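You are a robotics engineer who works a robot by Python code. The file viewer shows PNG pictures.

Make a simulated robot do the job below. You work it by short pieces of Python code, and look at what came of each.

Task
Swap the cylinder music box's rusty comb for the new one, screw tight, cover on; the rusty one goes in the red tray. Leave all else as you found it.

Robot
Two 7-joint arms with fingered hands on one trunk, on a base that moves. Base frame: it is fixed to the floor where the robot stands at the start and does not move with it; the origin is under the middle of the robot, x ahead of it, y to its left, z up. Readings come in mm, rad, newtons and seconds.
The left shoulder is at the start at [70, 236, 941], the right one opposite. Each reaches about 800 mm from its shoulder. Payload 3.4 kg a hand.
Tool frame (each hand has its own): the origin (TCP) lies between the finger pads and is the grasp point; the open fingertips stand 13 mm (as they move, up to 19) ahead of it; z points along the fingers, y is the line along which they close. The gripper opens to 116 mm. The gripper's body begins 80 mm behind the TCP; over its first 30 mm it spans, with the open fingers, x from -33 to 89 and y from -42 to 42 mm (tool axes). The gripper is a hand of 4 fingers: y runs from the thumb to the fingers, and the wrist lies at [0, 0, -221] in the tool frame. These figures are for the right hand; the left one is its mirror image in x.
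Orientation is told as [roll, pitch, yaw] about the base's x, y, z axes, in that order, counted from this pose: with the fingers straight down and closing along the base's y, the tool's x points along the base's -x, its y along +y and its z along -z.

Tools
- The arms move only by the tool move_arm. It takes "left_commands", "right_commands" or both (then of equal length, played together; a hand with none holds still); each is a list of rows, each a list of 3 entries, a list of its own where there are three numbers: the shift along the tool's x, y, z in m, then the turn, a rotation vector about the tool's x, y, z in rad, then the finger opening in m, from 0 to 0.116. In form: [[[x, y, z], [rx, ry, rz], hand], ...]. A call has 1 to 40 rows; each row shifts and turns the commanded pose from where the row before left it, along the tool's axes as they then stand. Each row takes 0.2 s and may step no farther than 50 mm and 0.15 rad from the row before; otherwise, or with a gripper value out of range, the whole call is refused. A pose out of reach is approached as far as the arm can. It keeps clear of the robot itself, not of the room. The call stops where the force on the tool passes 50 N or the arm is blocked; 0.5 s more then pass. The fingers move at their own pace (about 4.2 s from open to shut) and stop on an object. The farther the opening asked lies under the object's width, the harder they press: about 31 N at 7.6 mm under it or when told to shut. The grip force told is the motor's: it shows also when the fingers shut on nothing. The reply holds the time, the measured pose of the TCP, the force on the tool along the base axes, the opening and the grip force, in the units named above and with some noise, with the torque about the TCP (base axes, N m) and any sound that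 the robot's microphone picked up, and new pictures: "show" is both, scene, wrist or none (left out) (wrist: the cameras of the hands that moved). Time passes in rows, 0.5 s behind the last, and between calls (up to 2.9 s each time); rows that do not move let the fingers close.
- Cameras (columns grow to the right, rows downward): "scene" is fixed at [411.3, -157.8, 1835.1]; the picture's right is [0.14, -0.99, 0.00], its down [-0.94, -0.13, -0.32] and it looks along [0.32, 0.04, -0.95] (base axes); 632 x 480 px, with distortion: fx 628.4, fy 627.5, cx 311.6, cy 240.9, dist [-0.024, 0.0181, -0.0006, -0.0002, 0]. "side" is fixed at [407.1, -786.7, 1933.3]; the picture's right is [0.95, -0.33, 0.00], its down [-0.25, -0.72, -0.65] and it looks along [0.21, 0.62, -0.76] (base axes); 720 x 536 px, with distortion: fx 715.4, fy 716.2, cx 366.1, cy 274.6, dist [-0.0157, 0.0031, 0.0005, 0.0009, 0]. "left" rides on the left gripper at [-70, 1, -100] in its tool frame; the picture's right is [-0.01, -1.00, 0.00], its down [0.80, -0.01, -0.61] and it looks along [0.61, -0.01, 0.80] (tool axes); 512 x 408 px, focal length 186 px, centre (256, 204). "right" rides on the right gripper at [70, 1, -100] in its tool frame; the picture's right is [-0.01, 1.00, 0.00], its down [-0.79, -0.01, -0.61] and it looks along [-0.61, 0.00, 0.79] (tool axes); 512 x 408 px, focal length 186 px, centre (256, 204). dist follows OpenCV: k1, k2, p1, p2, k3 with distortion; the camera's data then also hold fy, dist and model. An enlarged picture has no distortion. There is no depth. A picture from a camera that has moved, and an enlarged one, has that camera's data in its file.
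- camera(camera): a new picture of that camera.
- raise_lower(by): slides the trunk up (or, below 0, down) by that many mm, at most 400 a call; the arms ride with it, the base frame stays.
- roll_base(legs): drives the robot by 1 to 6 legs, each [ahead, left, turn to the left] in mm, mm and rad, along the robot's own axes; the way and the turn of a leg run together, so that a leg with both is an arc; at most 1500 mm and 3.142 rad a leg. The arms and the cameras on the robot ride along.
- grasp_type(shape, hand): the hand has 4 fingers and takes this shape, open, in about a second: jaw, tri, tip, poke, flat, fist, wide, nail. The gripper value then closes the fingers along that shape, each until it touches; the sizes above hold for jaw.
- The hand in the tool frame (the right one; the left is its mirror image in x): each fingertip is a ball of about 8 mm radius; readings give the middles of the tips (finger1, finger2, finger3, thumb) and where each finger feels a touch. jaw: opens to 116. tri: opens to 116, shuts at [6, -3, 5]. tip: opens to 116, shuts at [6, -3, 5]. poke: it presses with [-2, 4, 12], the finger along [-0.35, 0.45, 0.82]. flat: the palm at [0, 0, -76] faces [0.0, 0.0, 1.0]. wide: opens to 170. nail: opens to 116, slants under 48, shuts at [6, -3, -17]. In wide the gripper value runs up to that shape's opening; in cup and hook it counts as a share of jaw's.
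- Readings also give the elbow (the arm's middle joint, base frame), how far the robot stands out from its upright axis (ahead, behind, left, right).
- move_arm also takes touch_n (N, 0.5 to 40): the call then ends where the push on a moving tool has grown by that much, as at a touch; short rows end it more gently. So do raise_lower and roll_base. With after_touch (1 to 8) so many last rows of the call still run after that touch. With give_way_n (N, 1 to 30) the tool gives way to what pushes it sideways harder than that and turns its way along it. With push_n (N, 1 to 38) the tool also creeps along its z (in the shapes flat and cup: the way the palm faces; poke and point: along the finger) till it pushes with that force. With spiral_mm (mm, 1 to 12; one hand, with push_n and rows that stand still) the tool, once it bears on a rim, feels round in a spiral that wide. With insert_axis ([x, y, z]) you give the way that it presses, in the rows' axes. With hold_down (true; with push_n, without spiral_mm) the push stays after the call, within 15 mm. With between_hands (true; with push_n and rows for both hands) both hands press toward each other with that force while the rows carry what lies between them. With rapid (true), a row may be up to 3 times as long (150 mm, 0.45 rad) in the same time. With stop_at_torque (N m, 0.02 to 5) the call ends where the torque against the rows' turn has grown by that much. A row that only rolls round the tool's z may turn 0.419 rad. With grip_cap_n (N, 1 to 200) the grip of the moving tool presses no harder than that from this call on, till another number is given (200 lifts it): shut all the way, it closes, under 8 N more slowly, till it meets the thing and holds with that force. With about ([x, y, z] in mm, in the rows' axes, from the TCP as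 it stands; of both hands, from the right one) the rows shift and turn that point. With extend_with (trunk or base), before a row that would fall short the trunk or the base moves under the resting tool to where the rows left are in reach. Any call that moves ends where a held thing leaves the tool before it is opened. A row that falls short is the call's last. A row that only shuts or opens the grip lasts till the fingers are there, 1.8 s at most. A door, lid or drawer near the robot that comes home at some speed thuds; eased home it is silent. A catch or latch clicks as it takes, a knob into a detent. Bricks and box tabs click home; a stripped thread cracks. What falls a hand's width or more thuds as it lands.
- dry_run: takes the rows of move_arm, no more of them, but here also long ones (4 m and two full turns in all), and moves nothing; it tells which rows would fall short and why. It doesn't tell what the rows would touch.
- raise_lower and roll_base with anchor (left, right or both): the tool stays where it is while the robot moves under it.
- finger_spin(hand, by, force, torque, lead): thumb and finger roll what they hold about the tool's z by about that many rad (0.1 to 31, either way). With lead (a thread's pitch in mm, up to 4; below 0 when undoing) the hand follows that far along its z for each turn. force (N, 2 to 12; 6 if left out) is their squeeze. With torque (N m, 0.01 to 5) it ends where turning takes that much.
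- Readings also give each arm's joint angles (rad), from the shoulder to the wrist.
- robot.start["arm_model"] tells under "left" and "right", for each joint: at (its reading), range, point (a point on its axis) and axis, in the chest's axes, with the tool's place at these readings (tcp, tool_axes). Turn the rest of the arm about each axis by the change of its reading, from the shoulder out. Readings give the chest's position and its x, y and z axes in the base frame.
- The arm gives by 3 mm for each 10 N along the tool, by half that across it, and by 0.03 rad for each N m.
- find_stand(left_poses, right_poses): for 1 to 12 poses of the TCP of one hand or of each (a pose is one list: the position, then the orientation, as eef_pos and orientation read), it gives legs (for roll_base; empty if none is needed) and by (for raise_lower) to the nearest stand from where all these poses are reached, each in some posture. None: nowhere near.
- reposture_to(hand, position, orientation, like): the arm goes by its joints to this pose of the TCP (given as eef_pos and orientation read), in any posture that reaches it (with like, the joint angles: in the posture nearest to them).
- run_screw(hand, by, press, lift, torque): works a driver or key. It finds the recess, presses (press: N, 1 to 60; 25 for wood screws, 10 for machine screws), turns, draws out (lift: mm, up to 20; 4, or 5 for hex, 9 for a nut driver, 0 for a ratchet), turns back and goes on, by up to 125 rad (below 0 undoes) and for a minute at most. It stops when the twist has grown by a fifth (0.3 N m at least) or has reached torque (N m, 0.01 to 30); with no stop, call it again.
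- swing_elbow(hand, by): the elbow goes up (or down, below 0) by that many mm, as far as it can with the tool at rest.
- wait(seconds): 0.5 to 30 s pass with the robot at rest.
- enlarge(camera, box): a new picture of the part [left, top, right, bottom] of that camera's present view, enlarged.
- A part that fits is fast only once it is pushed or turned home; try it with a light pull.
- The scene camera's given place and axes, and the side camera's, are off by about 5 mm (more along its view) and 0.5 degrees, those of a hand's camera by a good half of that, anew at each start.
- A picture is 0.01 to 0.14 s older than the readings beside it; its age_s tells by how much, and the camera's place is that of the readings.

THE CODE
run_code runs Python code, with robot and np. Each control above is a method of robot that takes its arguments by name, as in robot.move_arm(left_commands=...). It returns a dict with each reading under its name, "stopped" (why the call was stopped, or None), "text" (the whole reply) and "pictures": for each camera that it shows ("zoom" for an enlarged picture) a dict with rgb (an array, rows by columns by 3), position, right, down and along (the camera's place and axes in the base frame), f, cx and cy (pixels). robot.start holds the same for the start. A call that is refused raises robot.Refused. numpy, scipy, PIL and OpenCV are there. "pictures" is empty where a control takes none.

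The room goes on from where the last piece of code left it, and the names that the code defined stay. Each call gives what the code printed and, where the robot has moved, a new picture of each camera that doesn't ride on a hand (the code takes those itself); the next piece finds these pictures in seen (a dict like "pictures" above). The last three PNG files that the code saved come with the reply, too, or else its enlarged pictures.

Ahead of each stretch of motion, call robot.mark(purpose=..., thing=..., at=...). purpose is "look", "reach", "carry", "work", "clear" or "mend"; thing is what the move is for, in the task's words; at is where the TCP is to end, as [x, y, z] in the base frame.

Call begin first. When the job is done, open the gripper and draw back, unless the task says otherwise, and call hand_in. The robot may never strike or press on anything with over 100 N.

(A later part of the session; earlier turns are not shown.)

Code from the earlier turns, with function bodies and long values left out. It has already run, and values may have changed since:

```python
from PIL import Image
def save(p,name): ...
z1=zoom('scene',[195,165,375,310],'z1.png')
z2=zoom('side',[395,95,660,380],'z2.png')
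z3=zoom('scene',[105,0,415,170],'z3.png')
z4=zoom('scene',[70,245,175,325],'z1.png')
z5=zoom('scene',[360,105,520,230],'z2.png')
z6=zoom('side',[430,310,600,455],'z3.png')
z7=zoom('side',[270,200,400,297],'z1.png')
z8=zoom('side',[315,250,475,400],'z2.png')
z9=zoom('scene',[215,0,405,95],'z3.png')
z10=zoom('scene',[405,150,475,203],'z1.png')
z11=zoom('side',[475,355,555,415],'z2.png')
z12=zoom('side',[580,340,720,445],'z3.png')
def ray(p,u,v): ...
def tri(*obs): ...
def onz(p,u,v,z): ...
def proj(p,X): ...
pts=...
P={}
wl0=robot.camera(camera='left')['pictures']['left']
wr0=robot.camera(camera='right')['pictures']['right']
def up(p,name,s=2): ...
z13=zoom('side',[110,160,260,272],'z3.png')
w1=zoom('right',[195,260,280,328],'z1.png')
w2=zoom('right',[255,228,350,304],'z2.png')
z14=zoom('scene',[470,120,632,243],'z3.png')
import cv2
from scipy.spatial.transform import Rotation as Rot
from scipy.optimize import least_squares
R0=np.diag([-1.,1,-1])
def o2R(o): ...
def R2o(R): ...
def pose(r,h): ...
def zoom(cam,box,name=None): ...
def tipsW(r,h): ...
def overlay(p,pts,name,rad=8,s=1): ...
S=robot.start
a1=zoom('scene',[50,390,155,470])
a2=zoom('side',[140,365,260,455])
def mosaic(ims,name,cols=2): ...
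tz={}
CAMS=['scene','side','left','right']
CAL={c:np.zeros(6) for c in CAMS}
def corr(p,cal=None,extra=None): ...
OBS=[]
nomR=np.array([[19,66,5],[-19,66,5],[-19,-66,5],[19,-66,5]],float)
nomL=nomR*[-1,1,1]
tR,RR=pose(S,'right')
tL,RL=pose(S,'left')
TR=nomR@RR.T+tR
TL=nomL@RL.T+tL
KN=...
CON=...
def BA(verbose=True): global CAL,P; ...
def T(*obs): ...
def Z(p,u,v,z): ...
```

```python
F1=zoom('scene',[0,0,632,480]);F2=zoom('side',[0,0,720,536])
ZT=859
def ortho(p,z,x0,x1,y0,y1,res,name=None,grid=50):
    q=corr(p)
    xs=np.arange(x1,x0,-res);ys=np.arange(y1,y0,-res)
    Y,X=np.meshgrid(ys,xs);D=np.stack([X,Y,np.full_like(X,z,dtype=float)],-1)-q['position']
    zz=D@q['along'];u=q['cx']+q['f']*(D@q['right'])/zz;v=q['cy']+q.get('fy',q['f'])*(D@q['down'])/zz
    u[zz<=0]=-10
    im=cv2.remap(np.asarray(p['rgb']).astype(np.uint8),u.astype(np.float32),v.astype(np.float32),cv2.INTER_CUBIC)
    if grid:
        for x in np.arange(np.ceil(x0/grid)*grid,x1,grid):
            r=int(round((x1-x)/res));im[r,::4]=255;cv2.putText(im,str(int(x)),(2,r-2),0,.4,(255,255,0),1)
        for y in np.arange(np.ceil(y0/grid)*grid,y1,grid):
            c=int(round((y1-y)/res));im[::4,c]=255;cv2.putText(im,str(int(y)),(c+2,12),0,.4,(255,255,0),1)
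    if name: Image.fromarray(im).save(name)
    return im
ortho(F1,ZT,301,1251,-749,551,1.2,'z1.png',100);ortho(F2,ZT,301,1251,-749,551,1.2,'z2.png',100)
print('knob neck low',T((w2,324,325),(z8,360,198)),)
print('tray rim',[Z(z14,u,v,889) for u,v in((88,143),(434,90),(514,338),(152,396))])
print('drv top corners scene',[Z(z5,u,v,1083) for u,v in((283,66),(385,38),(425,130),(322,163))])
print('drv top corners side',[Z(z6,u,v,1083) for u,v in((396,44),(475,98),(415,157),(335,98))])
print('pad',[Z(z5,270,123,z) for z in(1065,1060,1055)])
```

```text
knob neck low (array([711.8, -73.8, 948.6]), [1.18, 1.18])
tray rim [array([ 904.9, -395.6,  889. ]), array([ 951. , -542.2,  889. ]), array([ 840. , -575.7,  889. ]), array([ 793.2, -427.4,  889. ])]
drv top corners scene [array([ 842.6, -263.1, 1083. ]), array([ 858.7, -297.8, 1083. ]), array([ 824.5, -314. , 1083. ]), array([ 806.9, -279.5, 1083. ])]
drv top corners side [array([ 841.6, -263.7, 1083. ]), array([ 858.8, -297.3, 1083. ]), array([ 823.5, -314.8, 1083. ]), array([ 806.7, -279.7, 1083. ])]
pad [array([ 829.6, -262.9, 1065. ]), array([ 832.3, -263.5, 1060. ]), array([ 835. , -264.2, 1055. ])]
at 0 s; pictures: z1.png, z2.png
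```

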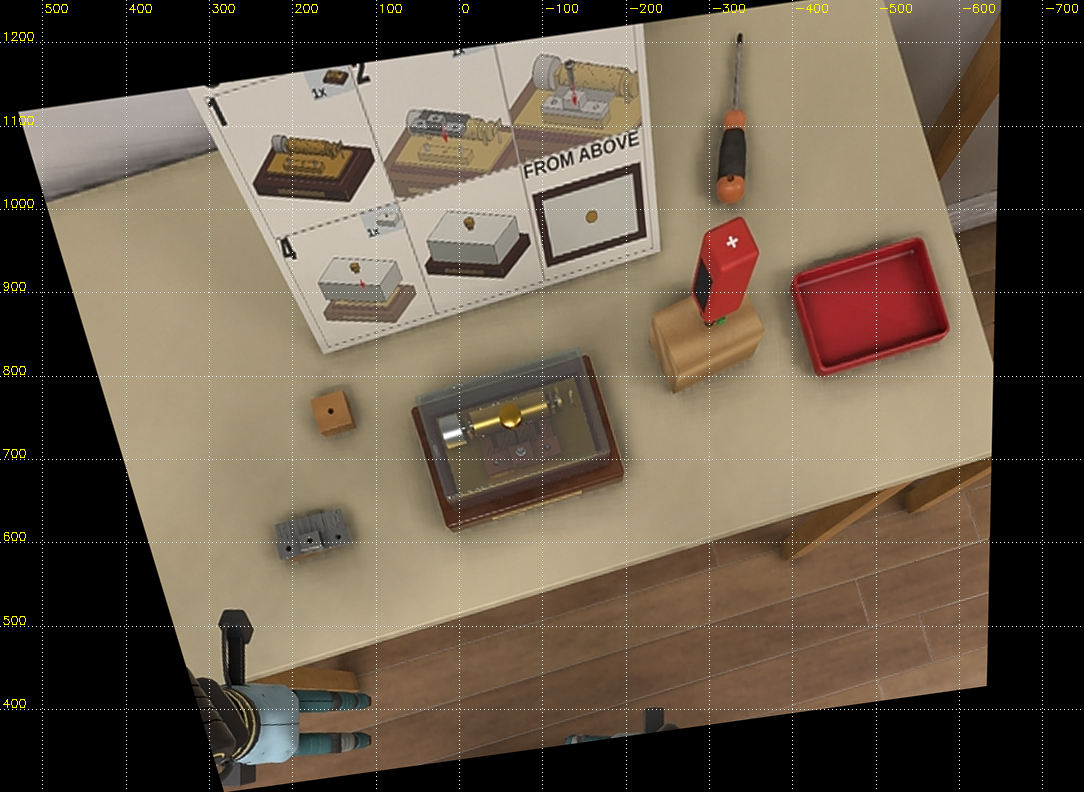

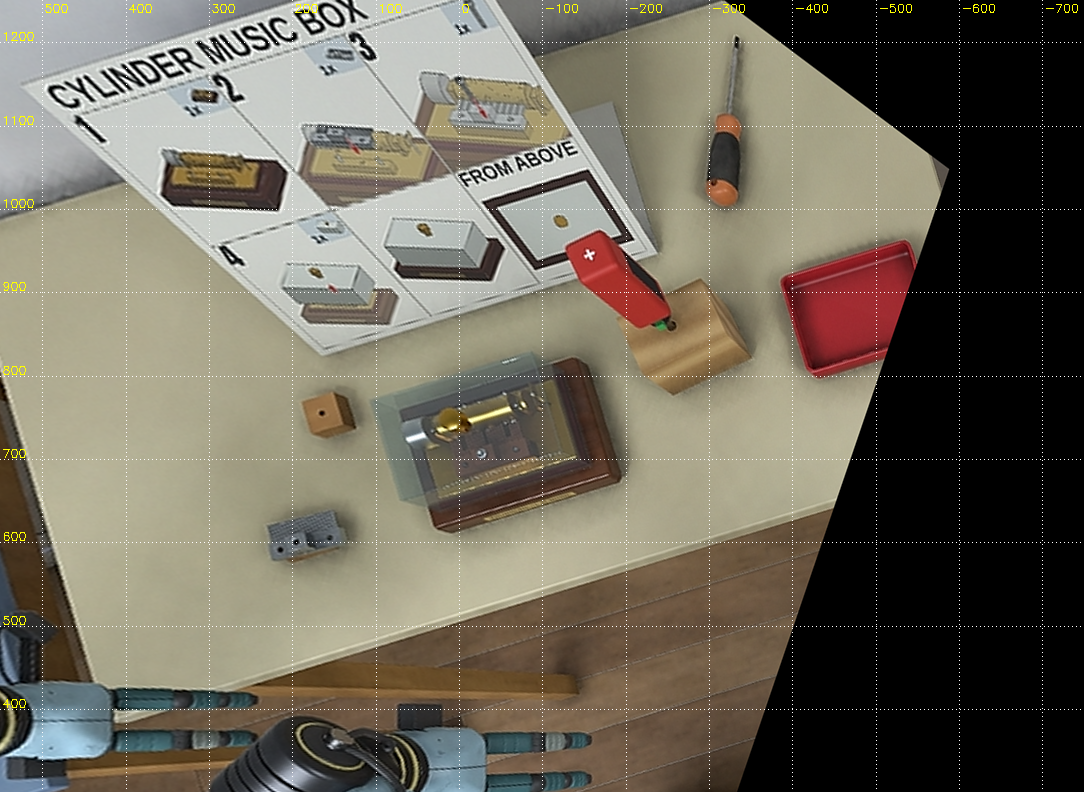

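```python
TH=np.radians(16.75);U=np.array([np.cos(TH),np.sin(TH),0]);V=np.array([-np.sin(TH),np.cos(TH),0]);EZ=np.array([0,0,1.])
def uv(X): return np.array([X@U,X@V,X[2]])
def W(u,v,z): return u*U+v*V+z*EZ
print('leg FR floor',uv(Z(wr0,392/2,300/2,0)),'leg FL floor',uv(Z(wr0,722/2,198/2,0)))
print('table corner FR',uv(Z(wr0,192/2,512/2,ZT)))
for z in(700,780,860): print('other table',z,uv(Z(wr0,105/2,538/2,z)),uv(Z(wr0,0,560/2,z)),uv(Z(wr0,220/2,622/2,z)))
print('other leg',uv(Z(wr0,103/2,405/2,0)))
for z in (200,300): print('base',z,[Z(wl0,u/2,v/2,z) for u,v in((560,250),(475,300),(643,300))],[Z(wr0,u/2,v/2,z) for u,v in((620,80),(510,5))])
print('estop',T((wl0,511/2,287/2),(wr0,701/2,19/2)))
AM=S['arm_model']
def fk(h,q,full=False):
    m=AM[h];R=np.eye(3);t=np.zeros(3);ps=[];ax=[]
    for i in range(7):
        a=np.array(m['axis'][i]);a=a/np.linalg.norm(a);p=np.array(m['point'][i])
        ps.append(R@p+t);ax.append(R@a)
        Ri=cv2.Rodrigues(a*(q[i]-m['at'][i]))[0]
        t=t+R@(p-Ri@p);R=R@Ri
    tcp=R@np.array(m['tcp'])+t;Rt=R@np.array(m['tool_axes']).T
    return (tcp,Rt,np.array(ps),np.array(ax)) if full else (tcp,Rt)
for h in('left','right'):
    print(h,fk(h,np.zeros(7),True))
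print('sheet top L',T((F2,473,103),(F2,473,103)) if 0 else '')
o,d=ray(corr(z2),593,264); 
bl=Z(z2,403,525,ZT);print('sheet BR',uv(bl)); s=(uv(bl)[1]-o@V)/(d@V);print('sheet TR',uv(o+s*d))
```

```text
leg FR floor [ 525.5 -792.5    0. ] leg FL floor [533.6 229.3   0. ]
table corner FR [ 484.3 -831.8  859. ]
other table 700 [  637.5 -1359.5   700. ] [  632.1 -1678.9   700. ] [ 1051.  -1426.6   700. ]
other table 780 [  566.1 -1180.6   780. ] [  561.7 -1446.9   780. ] [  910.9 -1236.5   780. ]
other table 860 [  494.8 -1001.6   860. ] [  491.2 -1214.8   860. ] [  770.7 -1046.4   860. ]
other leg [  572.9 -2095.3     0. ]
base 200 [array([210.4,   2.4, 200. ]), array([ 80.7, 218.4, 200. ]), array([  85.8, -231.3,  200. ])] [array([209.7,   2.9, 200. ]), array([ 105.8, -214.4,  200. ])]
base 300 [array([236.,  15., 300.]), array([119.8, 208.6, 300. ]), array([ 124.3, -194.4,  300. ])] [array([217. , -18.9, 300. ]), array([ 123.7, -214.1,  300. ])]
estop (array([132.8, 122.4, 244.5]), [0.17, 0.17])
left (array([  69.8,  236.2, -798.2]), array([[ 0.,  1.,  0.],
       [ 1., -0., -0.],
       [-0.,  0., -1.]]), array([[  68.1,  169.5,    0.2],
       [  68.1,  236.4,    0.2],
       [  68.3,  236.4,  -81.9],
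       [  97.3,  236.3, -273.2],
       [  68.8,  236.3, -370.4],
       [  69.3,  236.2, -576.8],
       [  69.4,  236.3, -631.8]]), array([[ 0., -1.,  0.],
       [ 1.,  0.,  0.],
       [-0.,  0.,  1.],
       [ 0., -1.,  0.],
       [-0.,  0.,  1.],
       [ 0., -1.,  0.],
       [-0.,  0.,  1.]]))
right (array([  69.9, -236. , -798.1]), array([[ 0.,  1.,  0.],
       [ 1., -0., -0.],
       [-0.,  0., -1.]]), array([[  68.1, -168.9,    0.3],
       [  68.1, -235.8,    0.3],
       [  68.3, -235.8,  -81.8],
       [  97.3, -235.9, -273.2],
       [  68.9, -235.9, -370.4],
       [  69.4, -236. , -576.7],
       [  69.6, -235.9, -631.7]]), array([[ 0., -1.,  0.],
       [-1.,  0., -0.],
       [ 0., -0., -1.],
       [ 0., -1.,  0.],
       [ 0., -0., -1.],
       [ 0., -1.,  0.],
       [ 0., -0., -1.]]))
sheet top L 
sheet BR [ 838.4 -503.7  859. ]
sheet TR [ 983.9 -503.7 1124.5]
at 0 s; pictures: none, as the robot has not moved
```

```python
def Rz(a): return Rot.from_euler('z',a).as_matrix()
def down(yaw): return Rz(yaw)@R0
def ik(h,p,R,q0,w=0.02):
    lo,hi=np.array(AM[h]['range']).T;mid=(lo+hi)/2;half=(hi-lo)/2
    def f(q):
        t,Rt=fk(h,q)
        return np.r_[(t-p),200*cv2.Rodrigues(Rt@R.T)[0].ravel(),0.6*((q-mid)/half)**5,w*(q-q0)]
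    s=least_squares(f,np.clip(q0,lo+1e-3,hi-1e-3),bounds=(lo,hi),max_nfev=60)
    return s.x,np.linalg.norm(s.fun[:6]),np.min(np.minimum(s.x-lo,hi-s.x))
def test(uc,vc,lift,tasks):
    print('stand',uc,vc,lift)
    for h,n,p,yaw in tasks:
        q0=np.array([1.2,.6,-1.0,1.3,-.8,1.2,0] if h=='left' else [0,1.6,1.2,1.4,2.7,-1.4,-.8])
        if h=='left': q0=np.array(AM[h]['at'])
        q,e,m=ik(h,np.array(p)-[uc,vc,941+lift],down(np.radians(yaw)),q0)
        el=fk(h,q,True)[2][3]+[uc,vc,941+lift]
        print('  ',h,n,yaw,'err %.1f margin %.2f'%(e,m),np.round(q,2).tolist(),el)
t1=[('left','knob',(662,-275,968),0),('left','coverpark',(600,170,935),0),('right','drv',(714,-517,1035),8),('right','drvup',(714,-517,1120),8),('right','screw',(634,-275,1100),-70),('right','screw',(634,-275,1100),0),('right','screw',(634,-275,1130),70)]
t2=[('left','old',(634,-275,935),0),('left','tray',(680,-695,890),0),('left','trayup',(680,-695,1000),0),('left','new',(620,-10,888),0),('right','park',(540,-800,1100),0)]
for lift in(250,350):
    test(220,-320,lift,t1);test(220,-570,lift,t2)
```

```text
stand 220 -320 250
   left knob 0 err 0.0 margin 0.61 [1.9, 0.38, -1.95, 1.72, -1.29, 1.28, -0.33] [ 540.7   -6.5 1267.7]
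   left coverpark 0 err 0.0 margin 0.52 [1.83, 1.64, -1.92, 1.8, -1.61, 1.49, -1.41] [ 297.1  191.  1183.3]
   right drv 8 err 0.0 margin 0.10 [-0.96, 2.46, 0.95, 1.66, 2.03, -1.35, -0.93] [ 483.4 -709.3 1309.3]
   right drvup 8 err 0.0 margin 0.09 [-0.88, 2.47, 1.08, 1.55, 2.09, -1.57, -0.96] [ 474.5 -705.2 1327.6]
   right screw -70 err 80.7 margin 0.00 [-1.15, 2.57, 1.51, 1.95, 1.93, -1.3, 1.02] [ 512.4 -680.8 1289.8]
   right screw 0 err 80.7 margin 0.00 [-1.15, 2.57, 1.51, 1.95, 1.93, -1.3, -0.2] [ 512.4 -680.8 1289.8]
   right screw 70 err 82.7 margin 0.00 [-1.14, 2.57, 1.57, 1.92, 1.96, -1.36, -1.43] [ 510.7 -680.7 1293.6]
stand 220 -570 250
   left old 0 err 0.0 margin 0.48 [1.79, 1.24, -1.93, 2.04, -1.57, 1.41, -0.79] [ 401.9  -83.8 1206.3]
   left tray 0 err 0.0 margin 0.16 [1.46, -0.24, -1.71, 0.95, -1.59, 1.41, -0.37] [ 545.1 -425.8 1159.3]
   left trayup 0 err 0.0 margin 0.18 [1.73, -0.22, -1.69, 1.0, -1.36, 1.53, -0.36] [ 545.9 -421.3 1228.8]
   left new 0 err 0.0 margin 0.42 [1.87, 1.52, -2.14, 1.45, -1.52, 1.3, -1.65] [ 330.1  -61.9 1188. ]
   right park 0 err 0.0 margin 0.19 [-0.21, 2.11, 0.62, 2.32, 2.2, -1.46, -0.63] [  343.2 -1032.3  1337.2]
stand 220 -320 350
   left knob 0 err 0.0 margin 0.50 [1.72, 0.32, -2.06, 1.66, -1.45, 1.12, -0.3] [ 554.3  -20.5 1318.1]
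   left coverpark 0 err 0.0 margin 0.49 [1.65, 1.54, -2.07, 1.7, -1.63, 1.16, -1.4] [ 322.1  189.  1280.1]
   right drv 8 err 0.0 margin 0.05 [-1.09, 2.51, 0.82, 1.68, 1.95, -1.11, -0.9] [ 504.4 -699.6 1381.6]
   right drvup 8 err 0.0 margin 0.10 [-0.97, 2.47, 0.93, 1.67, 2.02, -1.32, -0.92] [ 485.9 -708.8 1405.8]
   right screw -70 err 85.5 margin 0.00 [-1.15, 2.57, 1.25, 2.04, 1.82, -1.05, 1.04] [ 514.6 -681.9 1383. ]
   right screw 0 err 85.5 margin 0.00 [-1.15, 2.57, 1.25, 2.04, 1.82, -1.05, -0.18] [ 514.6 -681.9 1383. ]
   right screw 70 err 82.1 margin 0.00 [-1.15, 2.57, 1.33, 2.02, 1.86, -1.13, -1.41] [ 514.1 -681.4 1385.1]
stand 220 -570 350
   left old 0 err 0.0 margin 0.58 [1.53, 1.16, -1.96, 1.93, -1.74, 1.18, -0.76] [ 420.4  -93.1 1275.7]
   left tray 0 err 0.1 margin 0.04 [1.3, -0.36, -1.92, 0.69, -1.54, 1.22, -0.48] [ 522.6 -455.7 1215.9]
   left trayup 0 err 0.0 margin 0.16 [1.51, -0.24, -1.76, 0.97, -1.51, 1.4, -0.36] [ 546.4 -425.7 1272. ]
   left new 0 err 0.0 margin 0.30 [1.62, 1.34, -2.26, 1.28, -1.34, 0.96, -1.71] [ 373.3  -72.6 1277.1]
   right park 0 err 0.0 margin 0.07 [-0.46, 2.07, 0.53, 2.44, 1.88, -1.25, -0.52] [  373.  -1039.6  1408.7]
at 0 s; pictures: none, as the robot has not moved
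```

```python
C1=np.array([220,-320,941+280.])
qn=np.array([1.9,0.6,-1.95,1.6,1.85,-1.4,-.8])
qa=np.array(AM['right']['at'])
for sw in (qn,qn+[-.4,0,.2,0,0,0,0],qn+[-.8,0,.4,0,0,0,0]):
    qb,e,m=ik('right',np.array([700,-517,1170])-C1,down(np.radians(8)),sw,w=.5)
    print(np.round(qb,2).tolist(),e,m)
    for s in np.linspace(0,1,9):
        t,R,ps,_=fk('right',qa+(qb-qa)*s,True);print('   ',t+C1,ps[3]+C1,round(np.degrees(np.arccos(-R[2,2]))))
for n,p,yaw in [('drv',(714,-517,1035),8),('drvup',(714,-517,1120),8),('screw',(634,-275,1100),-80),('screw',(634,-275,1070),0),('screw',(634,-275,1130),80),('screw',(634,-275,1130),100)]:
    q,e,m=ik('right',np.array(p)-C1,down(np.radians(yaw)),qn);print(n,yaw,round(e,1),round(m,2),np.round(q,2).tolist(),fk('right',q,True)[2][3]+C1)
```

```text
[2.18, 0.73, -1.86, 1.58, 2.02, -1.7, -0.9] 0.0009382733139917025 0.3118212954884265
    [ 569.2 -529.1 1363.2] [ 355.5 -698.1 1446.8] 0
    [ 564.9 -642.6 1372.5] [ 296.3 -751.2 1414.6] 12
    [ 555.9 -726.6 1339.3] [ 263.5 -793.2 1357.9] 23
    [ 567.8 -759.7 1279.8] [ 265.9 -820.1 1294.1] 33
    [ 603.3 -737.4 1223.3] [ 301.8 -829.6 1243.1] 40
    [ 644.5 -673.5 1188.3] [ 358.7 -821.6 1220.8] 41
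    [ 673.1 -595.6 1173.2] [ 418.  -797.9 1233.8] 34
    [ 687.3 -535.4 1166.9] [ 461.3 -761.8 1278.1] 20
code14:9: RuntimeWarning: invalid value encountered in arccos
  t,R,ps,_=fk('right',qa+(qb-qa)*s,True);print('   ',t+C1,ps[3]+C1,round(np.degrees(np.arccos(-R[2,2]))))
Traceback (most recent call last):
  File "code14", line 9, in <module>
    t,R,ps,_=fk('right',qa+(qb-qa)*s,True);print('   ',t+C1,ps[3]+C1,round(np.degrees(np.arccos(-R[2,2]))))
                                                                     ~~~~~^^^^^^^^^^^^^^^^^^^^^^^^^^^^^^^^
ValueError: cannot convert float NaN to integer
at 0 s; pictures: none, as the robot has not moved
```

```python
for n,p,yaw in [('drv',(714,-517,1035),8),('drvup',(714,-517,1120),8),('screw',(634,-275,1100),-80),('screw',(634,-275,1070),0),('screw',(634,-275,1130),80),('screw',(634,-275,1130),100)]:
    q,e,m=ik('right',np.array(p)-C1,down(np.radians(yaw)),qn);print(n,yaw,round(e,1),round(m,2),np.round(q,2).tolist(),fk('right',q,True)[2][3]+C1)
```

```text
drv 8 0.0 0.58 [1.96, 0.76, -1.97, 1.68, 1.84, -1.42, -0.87] [ 493.4 -724.1 1293.5]
drvup 8 0.0 0.39 [2.06, 0.74, -1.86, 1.6, 1.93, -1.62, -0.89] [ 487.1 -719.2 1317.9]
screw -80 0.0 0.52 [2.08, 0.12, -1.82, 1.53, 2.09, -1.43, 1.13] [ 530.9 -560.4 1350.4]
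screw 0 0.0 0.48 [1.86, 0.15, -1.66, 1.56, 1.85, -1.53, -0.18] [ 552.4 -568.7 1296.5]
screw 80 0.0 0.43 [2.01, 0.13, -1.66, 1.49, 2.01, -1.58, -1.63] [ 537.6 -563.8 1336.8]
screw 100 0.0 0.41 [1.99, 0.13, -1.64, 1.49, 1.99, -1.59, -1.98] [ 539.5 -564.2 1332.6]
at 0 s; pictures: none, as the robot has not moved
```

```python
LAST=dict(S)
def upd(r,show=True,hands=('left','right')):
    LAST.update({k:v for k,v in r.items() if k!='pictures'})
    for c,p in r.get('pictures',{}).items(): p['cam']=c
    if show:
        print('t',r.get('t'),'stopped:',r['stopped'])
        for h in hands:
            if h+'_eef_pos' in r:
                o=np.array(r[h+'_orientation'])
                print(' ',h,'uvz',uv(np.array(r[h+'_eef_pos'])),'rp %.3f %.3f yaw-TH %.2f deg'%(o[0],o[1],np.degrees(o[2]-TH)),'F(uvz)',uv(np.array(r[h+'_ft_force'])),'T',r[h+'_torque'],'w',r[h+'_gripper_width'],'g',r[h+'_grasp_force'])
        for k,v in r.items():
            if k not in S: print('  +',k,v)
    return r
robot.mark(purpose='reach',thing='cover of the music box',at=[713,-73,972])
r=upd(robot.raise_lower(by=280,anchor='left'))
if not r['stopped']:
    D=W(220,-320,0);leg=Rz(-TH/2)@D*(TH/2)/np.sin(TH/2)
    r=upd(robot.roll_base(legs=[[float(leg[0]),float(leg[1]),float(TH)]]))
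print(r['text'])
```

```text
t 4.6 stopped: None
  left uvz [ 412.     7.  1069.2] rp 0.000 0.001 yaw-TH -16.69 deg F(uvz) [ 0.3 -1.2  0.4] T [-0.03, -0.01, 0.0] w 115.9 g 0.0
  right uvz [ 278.7 -302.9 1359.8] rp -0.001 0.002 yaw-TH -16.75 deg F(uvz) [0.  0.  0.1] T [0.03, -0.03, -0.03] w 116.1 g 0.0
t 7.9 stopped: None
  left uvz [ 606.1 -196.3 1069.3] rp 0.000 0.001 yaw-TH 0.09 deg F(uvz) [-0.1  0.   0.7] T [-0.01, 0.02, 0.01] w 115.9 g 0.1
  right uvz [ 567.7 -530.2 1361.5] rp -0.001 0.001 yaw-TH 0.04 deg F(uvz) [-0.6 -1.   0.1] T [0.0, 0.02, 0.02] w 116.1 g 0.1
t: 7.9
left_eef_pos: [637.0, -13.3, 1069.3]
left_orientation: [0.0, 0.001, 0.294]
left_ft_force: [-0.1, 0.0, 0.7]
left_torque: [-0.01, 0.02, 0.01]
left_gripper_width: 115.9
left_grasp_force: 0.1
left_shape: jaw
left_fingertips: [[-19.0, 66.4, 5.1], [19.5, 65.4, 4.6], [18.5, -65.9, 4.8], [-19.1, -66.3, 4.8]]
left_joint angles: [2.178, 0.719, -1.988, 2.066, -1.169, 1.375, -0.36]
left_elbow: [431.4, 209.0, 1339.8]
right_eef_pos: [696.4, -344.1, 1361.5]
right_orientation: [-0.001, 0.001, 0.293]
right_ft_force: [-0.3, -1.1, 0.1]
right_torque: [0.0, 0.02, 0.02]
right_gripper_width: 116.1
right_grasp_force: 0.1
right_shape: jaw
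right_fingertips: [[18.3, 65.1, 4.2], [-19.2, 65.3, 4.6], [-18.5, -66.0, 5.0], [18.7, -65.3, 4.8]]
right_joint angles: [-0.22, 2.512, 0.939, 1.513, 2.55, -1.962, -0.841]
right_elbow: [536.3, -565.2, 1445.6]
trunk travel left (down, up): [-727.0, 213.0]
robot x, y, heading: [298.3, -244.9, 0.299]
stands out: [487.0, 263.0, 467.0, 456.0]
chest position: [299.9, -245.4, 1220.3]
chest axes: [[0.9575, 0.2883, -0.0017], [-0.2883, 0.9575, -0.0001], [0.0015, 0.0006, 1.0]]
at 8 s; pictures: scene, side
```

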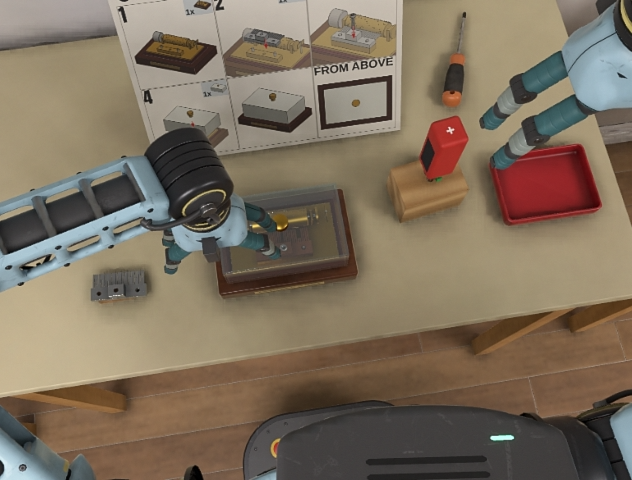

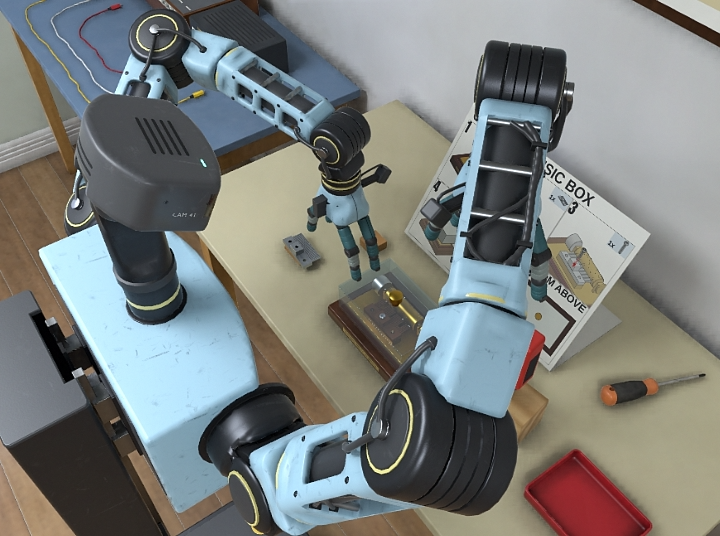

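```python
def cam(c):
    p=robot.camera(camera=c)['pictures'][c];p['cam']=c;return p
def zat(c,X,half=None,name=None,base=None):
    # enlarged picture around world point X
    b=base if base is not None else (F1 if c=='scene' else F2 if c=='side' else cam(c))
    u,v=proj(corr(b),X);H,Wd=b['rgb'].shape[:2]
    hw=Wd/12 if half is None else half;hh=hw*H/Wd
    u=np.clip(u,hw,Wd-hw);v=np.clip(v,hh,H-hh)
    return zoom(c,[u-hw,v-hh,u+hw,v+hh],name)
def ovl(p,pts,rad=8,s=1):
    q=corr(p);im=np.ascontiguousarray(np.asarray(p['rgb']).astype(np.uint8)).copy()
    if s!=1: im=cv2.resize(im,None,fx=s,fy=s,interpolation=cv2.INTER_CUBIC)
    for X in pts:
        a=(proj(q,X)+.5)*s-.5;z=(X-q['position'])@q['along']
        if np.abs(a).max()>5000: continue
        c=tuple(int(round(b*16)) for b in a)
        if rad: cv2.circle(im,c,int(rad*q['f']*s/z*16),(255,0,255),1,cv2.LINE_AA,4)
        cv2.circle(im,c,16,(255,255,0),-1,cv2.LINE_AA,4)
    return im
wl1=cam('left');wr1=cam('right');L1=dict(LAST)
t,R=pose(LAST,'left');TL1=nomL@R.T+t
t,R=pose(LAST,'right');TR1=nomR@R.T+t
mosaic([ovl(wl1,list(P.values()),0),ovl(wr1,list(P.values()),0)],'z1.png')
b1=zat('scene',TL1.mean(0),70);b2=zat('side',TL1[2:].mean(0));b3=zat('scene',TR1[:2].mean(0))
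b4=zat('left',P['screw'],base=wl1)
mosaic([ovl(b1,TL1),ovl(b2,TL1),ovl(b3,TR1),ovl(b4,list(P.values()),0)],'z2.png')
b5=zat('right',P['st_hole']+[0,0,80],base=wr1);b6=zat('left',P['n_mid'],base=wl1);b7=zat('left',P['st_hole']+[0,0,40],base=wl1);b8=zat('left',P['blockhole'],base=wl1)
mosaic([ovl(b,list(P.values()),0) for b in(b5,b6,b7,b8)],'z3.png')
```

```text
at 8 s; pictures: z1.png, z2.png, z3.png
```

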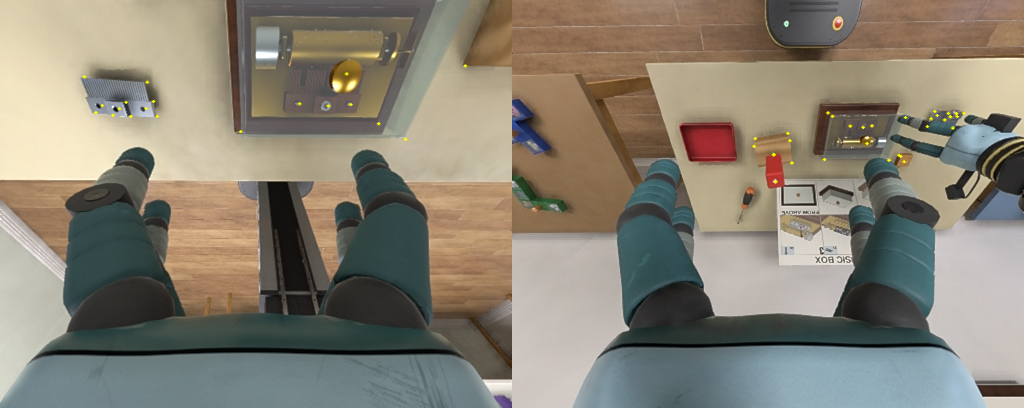

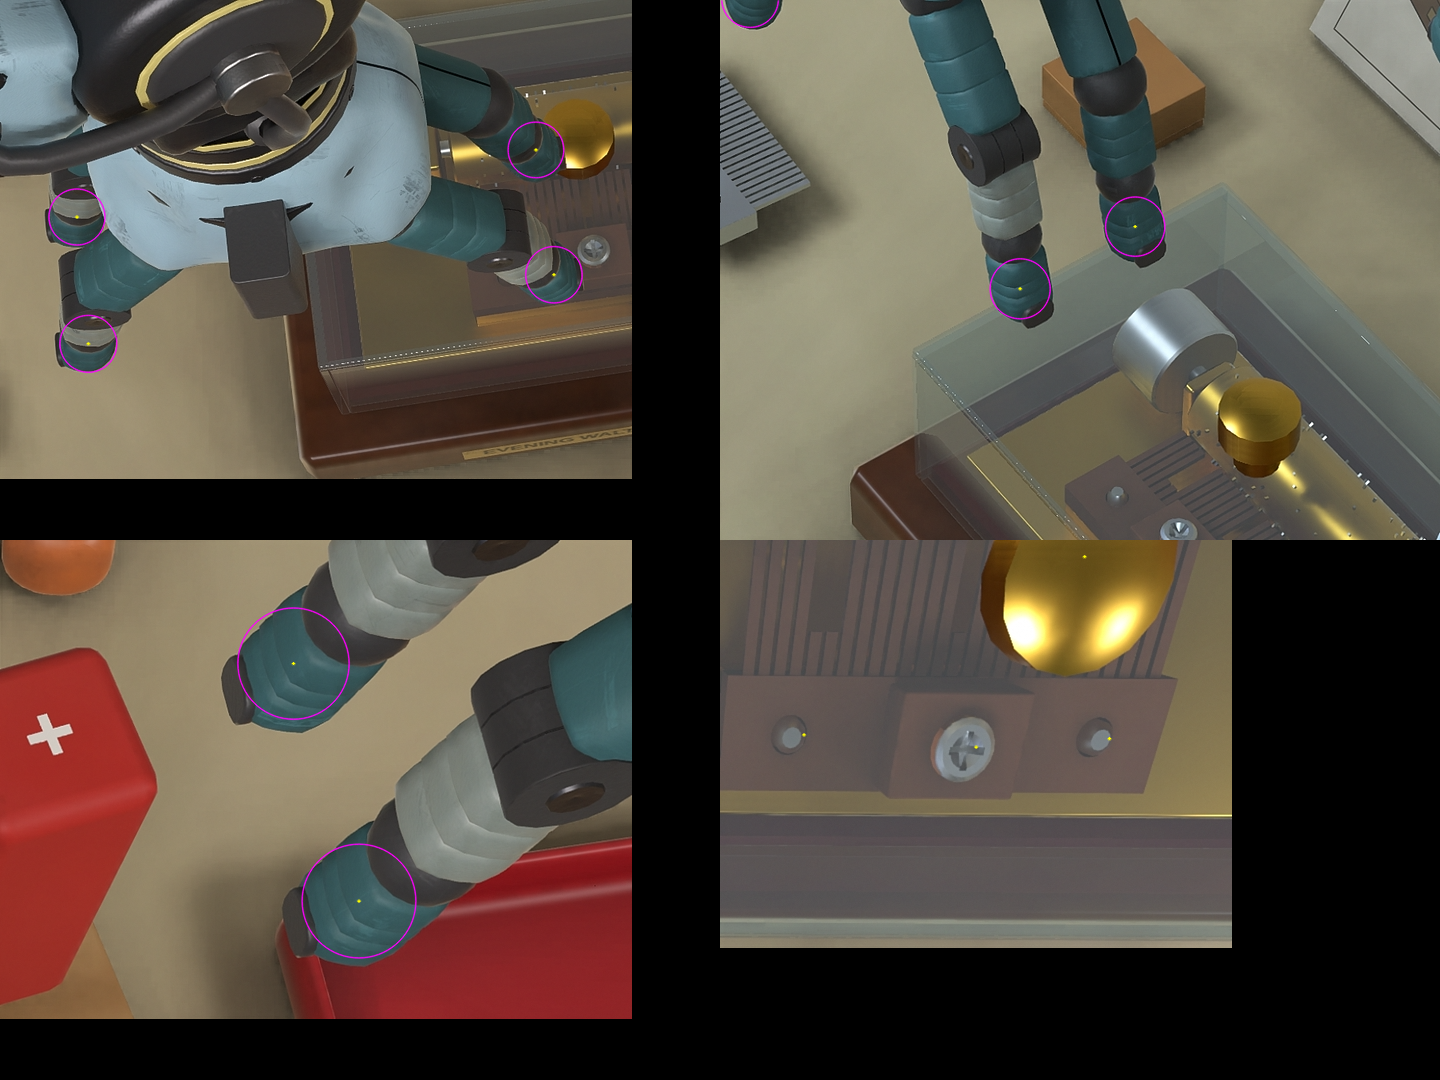

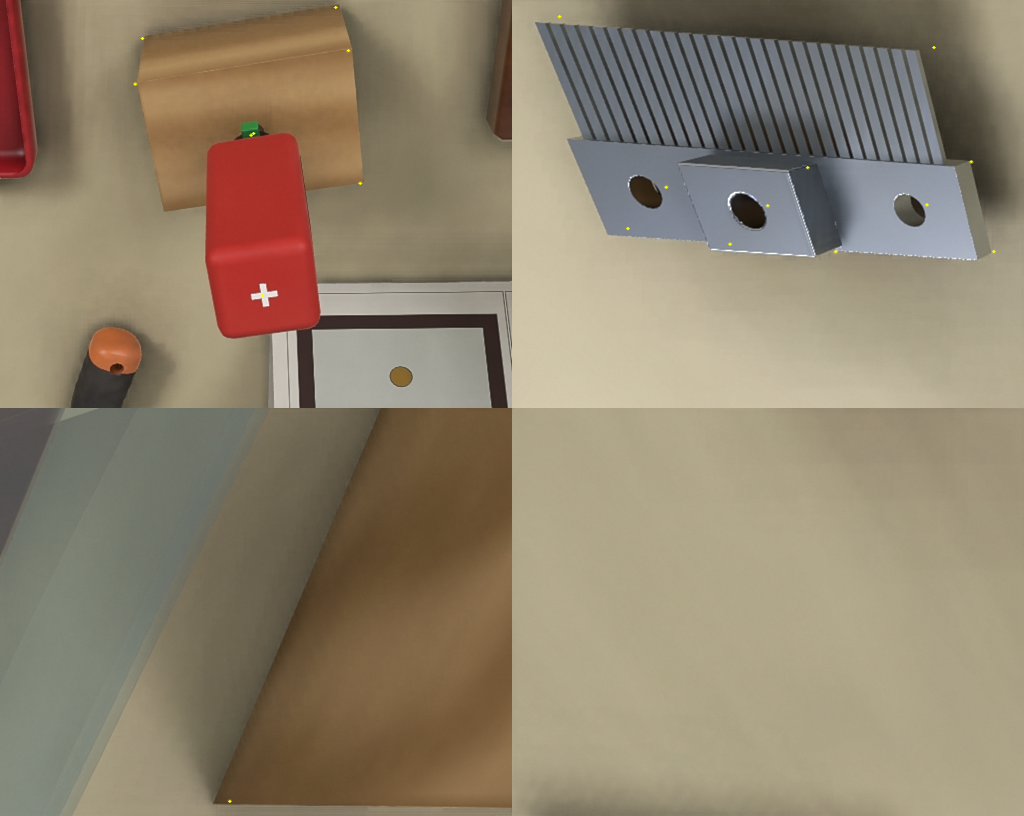

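```python
def add(p,s=1.5,**kw):
    for k,(u,v) in kw.items(): OBS.append((k,p,u,v,s))
add(b4,pinL=(71,197),pinR=(380,199.5),screw=(246,209))
add(b6,n_L=(133.5,191.5),n_mid=(235,211),n_R=(397,210),n_toothL=(24,22),n_toothR=(406,50),n_BR=(443,166),n_FR=(465,259),n_FL=(96,234),n_bossFL=(199,250),n_bossFR=(303,256),n_bossBR=(277,171))
add(b5,drv_top=(264.5,295),st_FL=(349,50),st_FR=(137,84),st_FLlow=(337,7),st_FRlow=(144,38),st_BL=(362,183))
add(b7,st_FLlow=(214,395))
KN+=[(TL1[3],b2,413,226,1.5),(TL1[2],b2,298,287,1.5),(TL1[0],b1,77,217,1.5),(TL1[1],b1,88,343,1.5),(TL1[2],b1,554,274,1.5),(TL1[3],b1,535,150,1.5)]
BA(False)
for c in CAMS: print(c,CAL[c][:3],CAL[c][3:]*1000)
P['knob']=T((z1,299,187),(z8,363,163),(w2,337,379),(b2,540,411))[0]
P['bar']=T(*pts['bar'])[0]
for k in sorted(P): print(k,uv(P[k]))
```

```text
scene [2.1 2.1 3.6] [-6.8  1.1 -1.5]
side [ 0.6  1.2 -0.2] [-0.1  2.8 -6.4]
left [0.8 1.2 5.5] [0.6 5.8 2.3]
right [-3.6 -2.5 -2.4] [ 0.2  3.4 -1.1]
bar [ 693.6 -519.3  966.3]
blockFR [742.1 -93.7 877.9]
blockFRlow [746.  -88.7 858.8]
blockhole [760.4 -74.8 879.8]
cov_BL [ 724.2 -177.4  947.6]
cov_BR [ 719.5 -367.8  950.8]
cov_FL [ 608.4 -177.6  944.7]
cov_FR [ 603.1 -367.7  949.6]
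cov_FRlow [ 606.1 -364.9  893.2]
drv_top [ 714.5 -515.9 1085. ]
knob [ 661.7 -274.9  973. ]
n_BR [627.2 -53.3 877.7]
n_FL [612.   33.3 877.9]
n_FR [607.4 -52.1 877.6]
n_L [621.1  20.  877.8]
n_R [618.  -39.8 877.8]
n_bossBR [627.6 -22.3 889.4]
n_bossFL [611.4   2.  889.8]
n_bossFR [610.3 -21.3 889.8]
n_mid [619.6  -9.9 889.6]
n_toothL [653.5  28.2 876.2]
n_toothR [649.3 -51.6 875.6]
pinL [ 633.8 -244.8  923. ]
pinR [ 633.9 -305.2  923. ]
screw [ 634.2 -274.8  936.4]
st_BL [ 739.4 -459.1  928.8]
st_FL [ 670.9 -469.9  929. ]
st_FLlow [ 670.8 -469.9  860.2]
st_FR [ 686.4 -572.7  929.2]
st_FRlow [ 686.3 -572.8  860.2]
st_hole [ 712.6 -516.   929.6]
at 8 s; pictures: none, as the robot has not moved
```

```python
from scipy.spatial.transform import Slerp
GW={'left':0.116,'right':0.116}
def curve(ps,blend):
    ps=[np.array(p,float) for p in ps];out=[ps[0]]
    for i in range(1,len(ps)-1):
        a,b,c=ps[i-1:i+2];la=np.linalg.norm(b-a);lc=np.linalg.norm(c-b)
        ra=min(blend,la*(1 if i==1 else .5));rc=min(blend,lc*(1 if i==len(ps)-2 else .5))
        p0=b+(a-b)*ra/la;p2=b+(c-b)*rc/lc
        for s in np.linspace(0,1,15): out.append((1-s)**2*p0+2*s*(1-s)*b+s*s*p2)
    out.append(ps[-1]);out=np.array(out)
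    L=np.r_[0,np.cumsum(np.linalg.norm(np.diff(out,axis=0),axis=1))]
    return out,L
def plan(h,wps,R1=None,w=None,step=30,rstep=.11,blend=40,rspan=(0,1),n=None,ease=True,start=None):
    p0,Ra=pose(LAST,h) if start is None else start
    R1=Ra if R1 is None else R1
    C,L=curve([p0]+list(wps),blend)
    rv=Rot.from_matrix(Ra.T@R1).as_rotvec();ang=np.linalg.norm(rv)/(rspan[1]-rspan[0])
    k=1.3 if ease else 1
    if n is None: n=max(1,int(np.ceil(k*max(L[-1]/step,ang/rstep))))
    poses=[(p0,Ra)]
    for i in range(1,n+1):
        x=i/n;s=(.4*x+.6*(3*x*x-2*x**3)) if ease else x
        p=np.array([np.interp(s*L[-1],L,C[:,j]) for j in range(3)])
        sr=np.clip((s-rspan[0])/(rspan[1]-rspan[0]),0,1)
        poses.append((p,Ra@Rot.from_rotvec(rv*sr).as_matrix()))
    return torows(poses,GW[h] if w is None else w)
def torows(poses,w):
    return [[(Ra.T@(pb-pa)/1000).tolist(),Rot.from_matrix(Ra.T@Rb).as_rotvec().tolist(),float(w)] for (pa,Ra),(pb,Rb) in zip(poses[:-1],poses[1:])]
def run(h,rows,**kw):
    r=robot.move_arm(**{h+'_commands':rows},**kw);GW[h]=rows[-1][2]
    return upd(r,hands=(h,))
def still(h,w,n): return [[[0,0,0],[0,0,0],float(w)] for _ in range(n)]
def mark(purpose,thing,X): robot.mark(purpose=purpose,thing=thing,at=[float(round(a,1)) for a in X])
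mark('reach','cover of the music box',P['knob'])
r=upd(robot.grasp_type(shape='tri',hand='left'),hands=('left',));print(r['left_fingertips'])
r=run('left',plan('left',[W(664,-272,1015)],down(TH),w=0.05,n=9));print(r['left_fingertips'])
wl2=cam('left');Image.fromarray(ovl(wl2,list(tipsW(r,'left')),8,2)).save('z1.png')
```

```text
t 8.8 stopped: None
  left uvz [ 606.3 -197.4 1069. ] rp 0.000 0.001 yaw-TH 0.09 deg F(uvz) [ 0.2 -0.3 -0.6] T [-0.02, 0.0, 0.01] w 115.9 g 0.2
[[-19.0, 66.4, 5.1], [19.5, 65.4, 4.6], [18.5, -65.9, 4.8], [-19.1, -66.3, 4.8]]
t 11.9 stopped: None
  left uvz [ 663. -271. 1015.] rp 0.000 0.003 yaw-TH -0.02 deg F(uvz) [-0.6 -0.3  1.1] T [-0.03, 0.0, -0.03] w 49.7 g 0.0
  + left joints allow a turn about the tool's z of [2.618, -3.665]
[[-19.6, 33.8, 3.9], [19.0, 33.4, 4.4], [18.7, -33.4, 3.9], [-19.4, -32.5, 5.4]]
at 12 s; pictures: scene, side, z1.png
```

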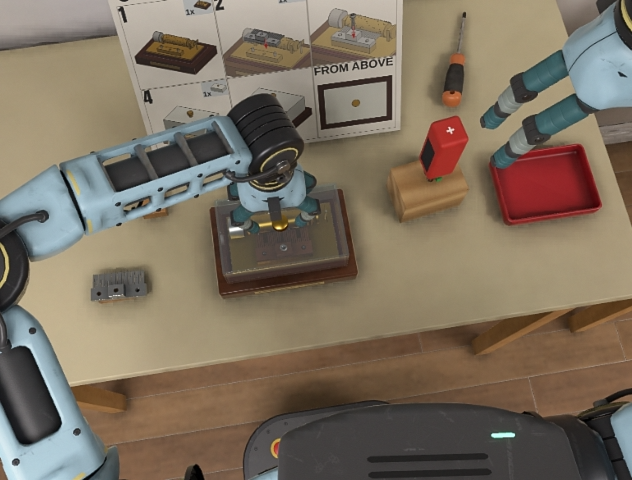

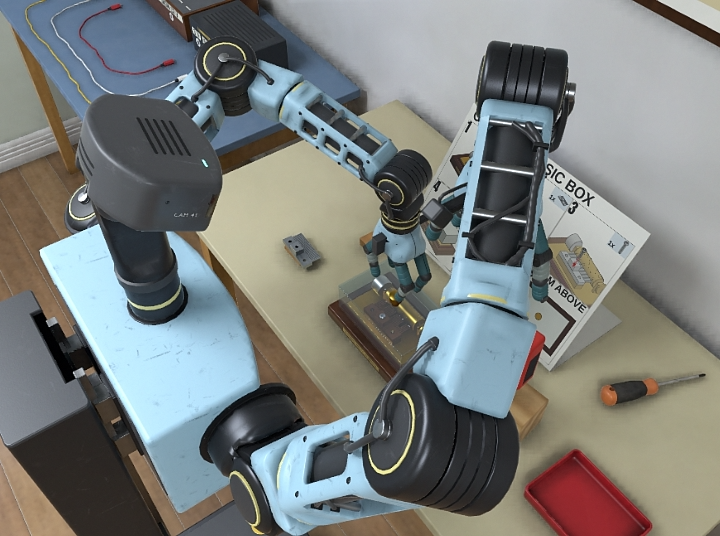

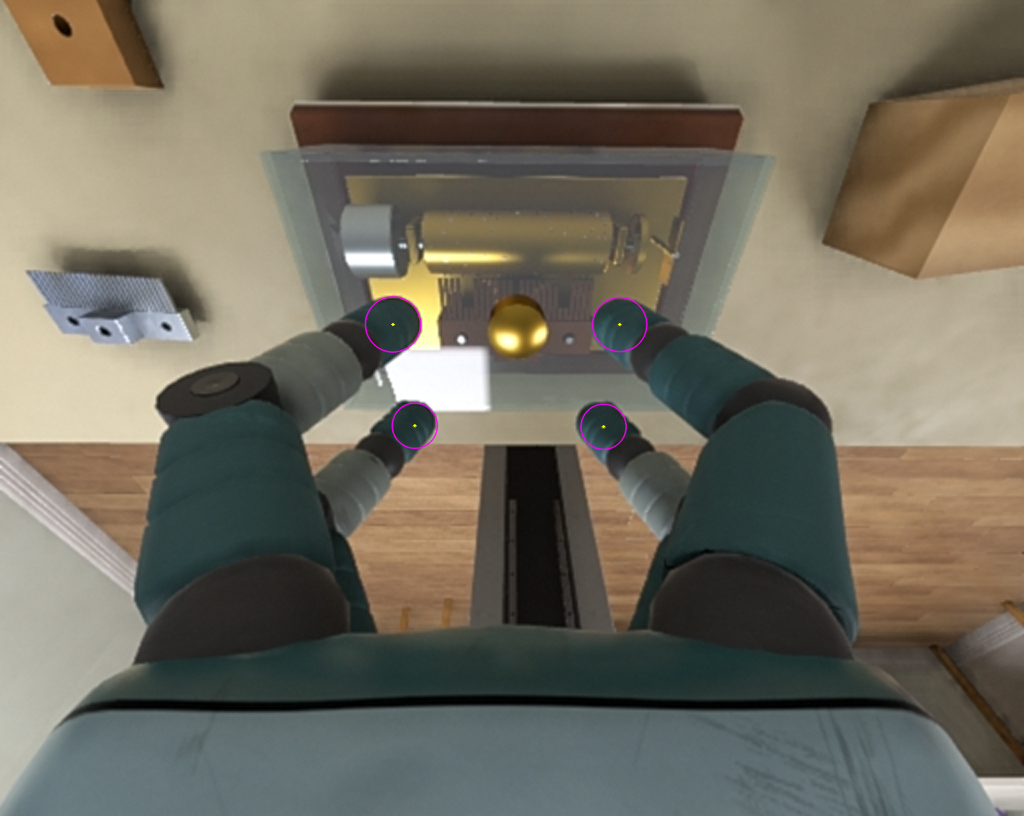

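```python
def circ(c,r,n=24): return [np.array(c)+r*np.array([np.cos(a),np.sin(a),0]) for a in np.linspace(0,2*np.pi,n,endpoint=False)]
K=P['knob']
cs=circ(K*[1,1,0]+[0,0,972],12)+circ(K*[1,1,0]+[0,0,961],12)
c1=zat('left',K,base=wl2);c2=zat('left',P['n_mid'],base=wl2);c3=zat('left',(P['st_FL']+P['st_FLlow'])/2,base=wl2);c4=zat('left',P['blockhole'],base=wl2)
mosaic([ovl(c1,cs+[P['pinL'],P['pinR']],0),ovl(c2,list(P.values()),0),ovl(c3,list(P.values()),0),ovl(c4,list(P.values()),0)],'z1.png')
mosaic([ovl(w2,cs,0,2)[500:,400:],ovl(b2,cs,0,2)[700:1016,800:]],'z2.png')
c5=zoom('left',[120,30,400,253]);up(c5,'z3.png')
```

```text
at 12 s; pictures: z1.png, z2.png, z3.png
```

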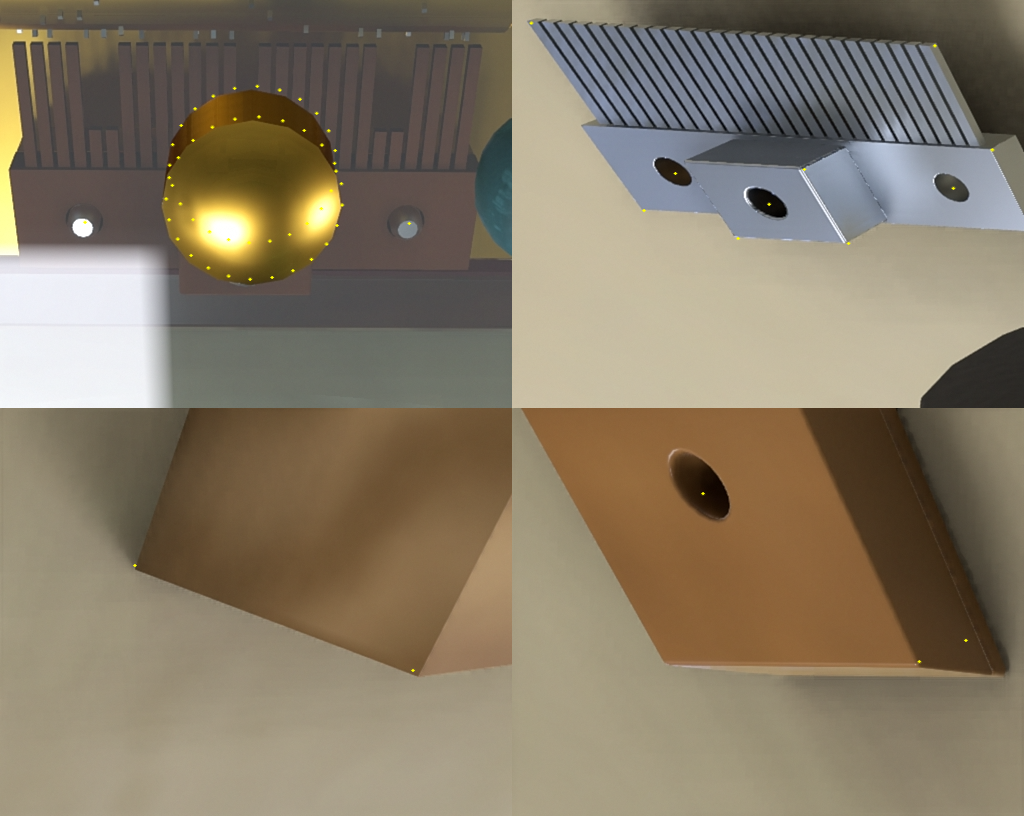

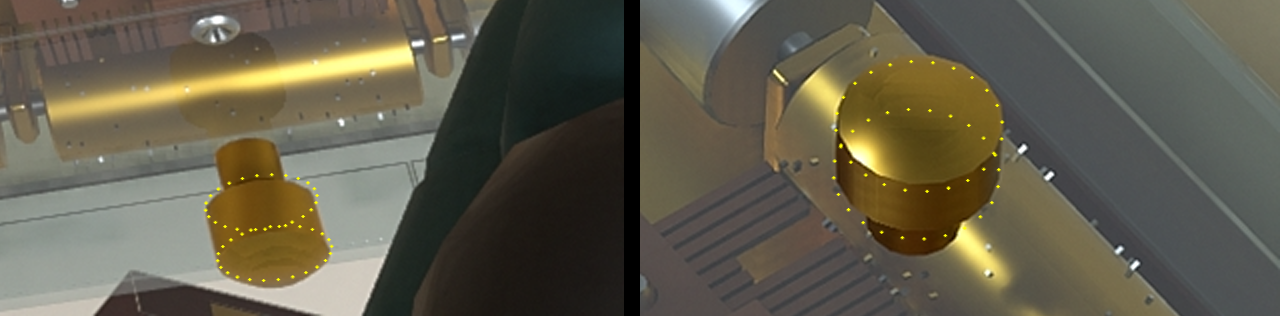

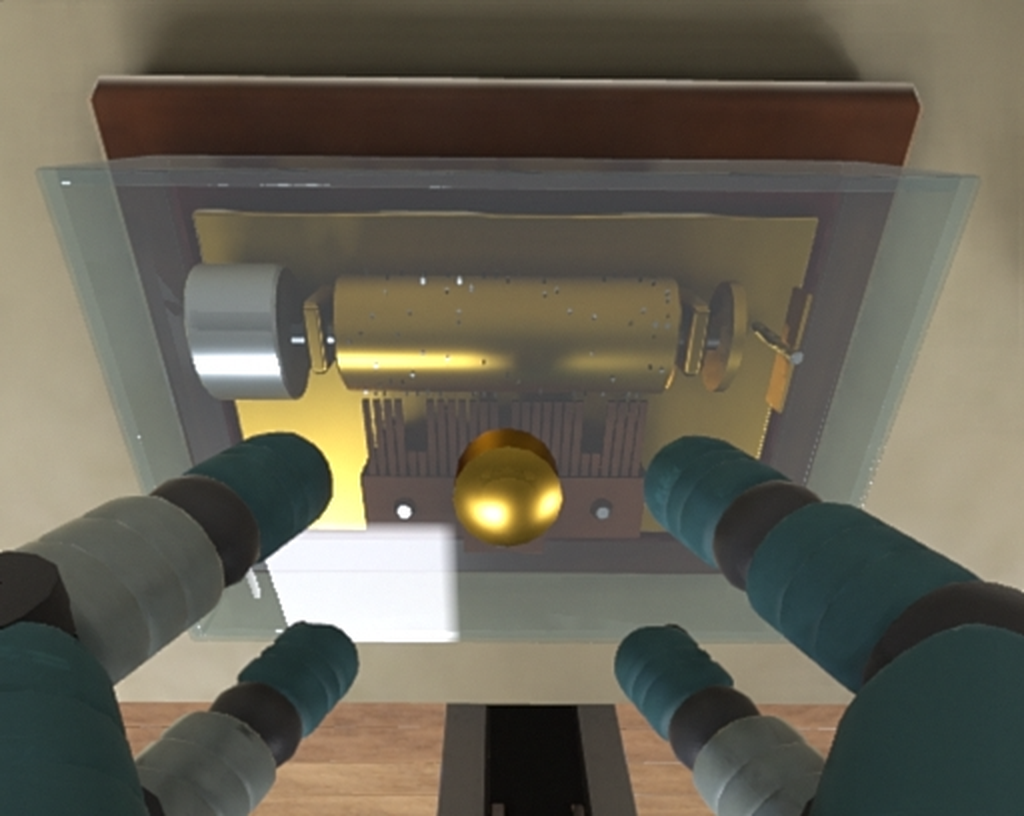

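```python
add(c1,pinL=(82.5,227),pinR=(407.5,229))
add(c2,n_L=(160,171.5),n_mid=(254,203),n_R=(439,187),n_toothL=(17,22),n_toothR=(421,45),n_BR=(479,149),n_FL=(129,209),n_bossFL=(222,237),n_bossFR=(334,243),n_bossBR=(289,169))
add(c3,st_FLlow=(135,161),st_FL=(418,268))
add(c4,2.5,blockhole=(187,76))
BA(False)
for k in('screw','pinL','pinR','n_mid','n_L','n_R','drv_top','st_hole','st_FLlow'): print(k,uv(P[k]))
G=W(642.5,-274.6,972.3)
mark('reach','cover of the music box',G)
r=run('left',plan('left',[G+[0,0,20],G],down(TH),w=0.042,step=14,blend=15));print(r['left_fingertips'])
print(uv(tipsW(r,'left')[[0,3]].mean(0)))
wl3=cam('left');d1=zat('left',K,60,base=wl3)
Image.fromarray(ovl(d1,cs,0,2)).save('z1.png')
```

```text
screw [ 634.2 -274.7  936.8]
pinL [ 633.7 -244.8  923.8]
pinR [ 633.8 -305.   923.8]
n_mid [619.7  -9.8 889.3]
n_L [621.3  20.1 877.4]
n_R [618.1 -39.7 877.4]
drv_top [ 714.4 -515.7 1085.5]
st_hole [ 712.6 -515.8  930.1]
st_FLlow [ 670.7 -469.7  860.5]
t 13.3 stopped: None
  left uvz [ 643.4 -276.5  972.2] rp 0.002 0.004 yaw-TH 0.09 deg F(uvz) [ 0.1 -0.  -0.3] T [0.0, -0.01, 0.02] w 41.5 g 0.0
  + left joints allow a turn about the tool's z of [2.618, -3.665]
[[-18.8, 28.5, 5.0], [18.6, 28.6, 4.5], [18.5, -28.2, 4.9], [-18.4, -28.0, 5.3]]
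[ 662.  -276.2  967. ]
at 13 s; pictures: scene, side, z1.png
```

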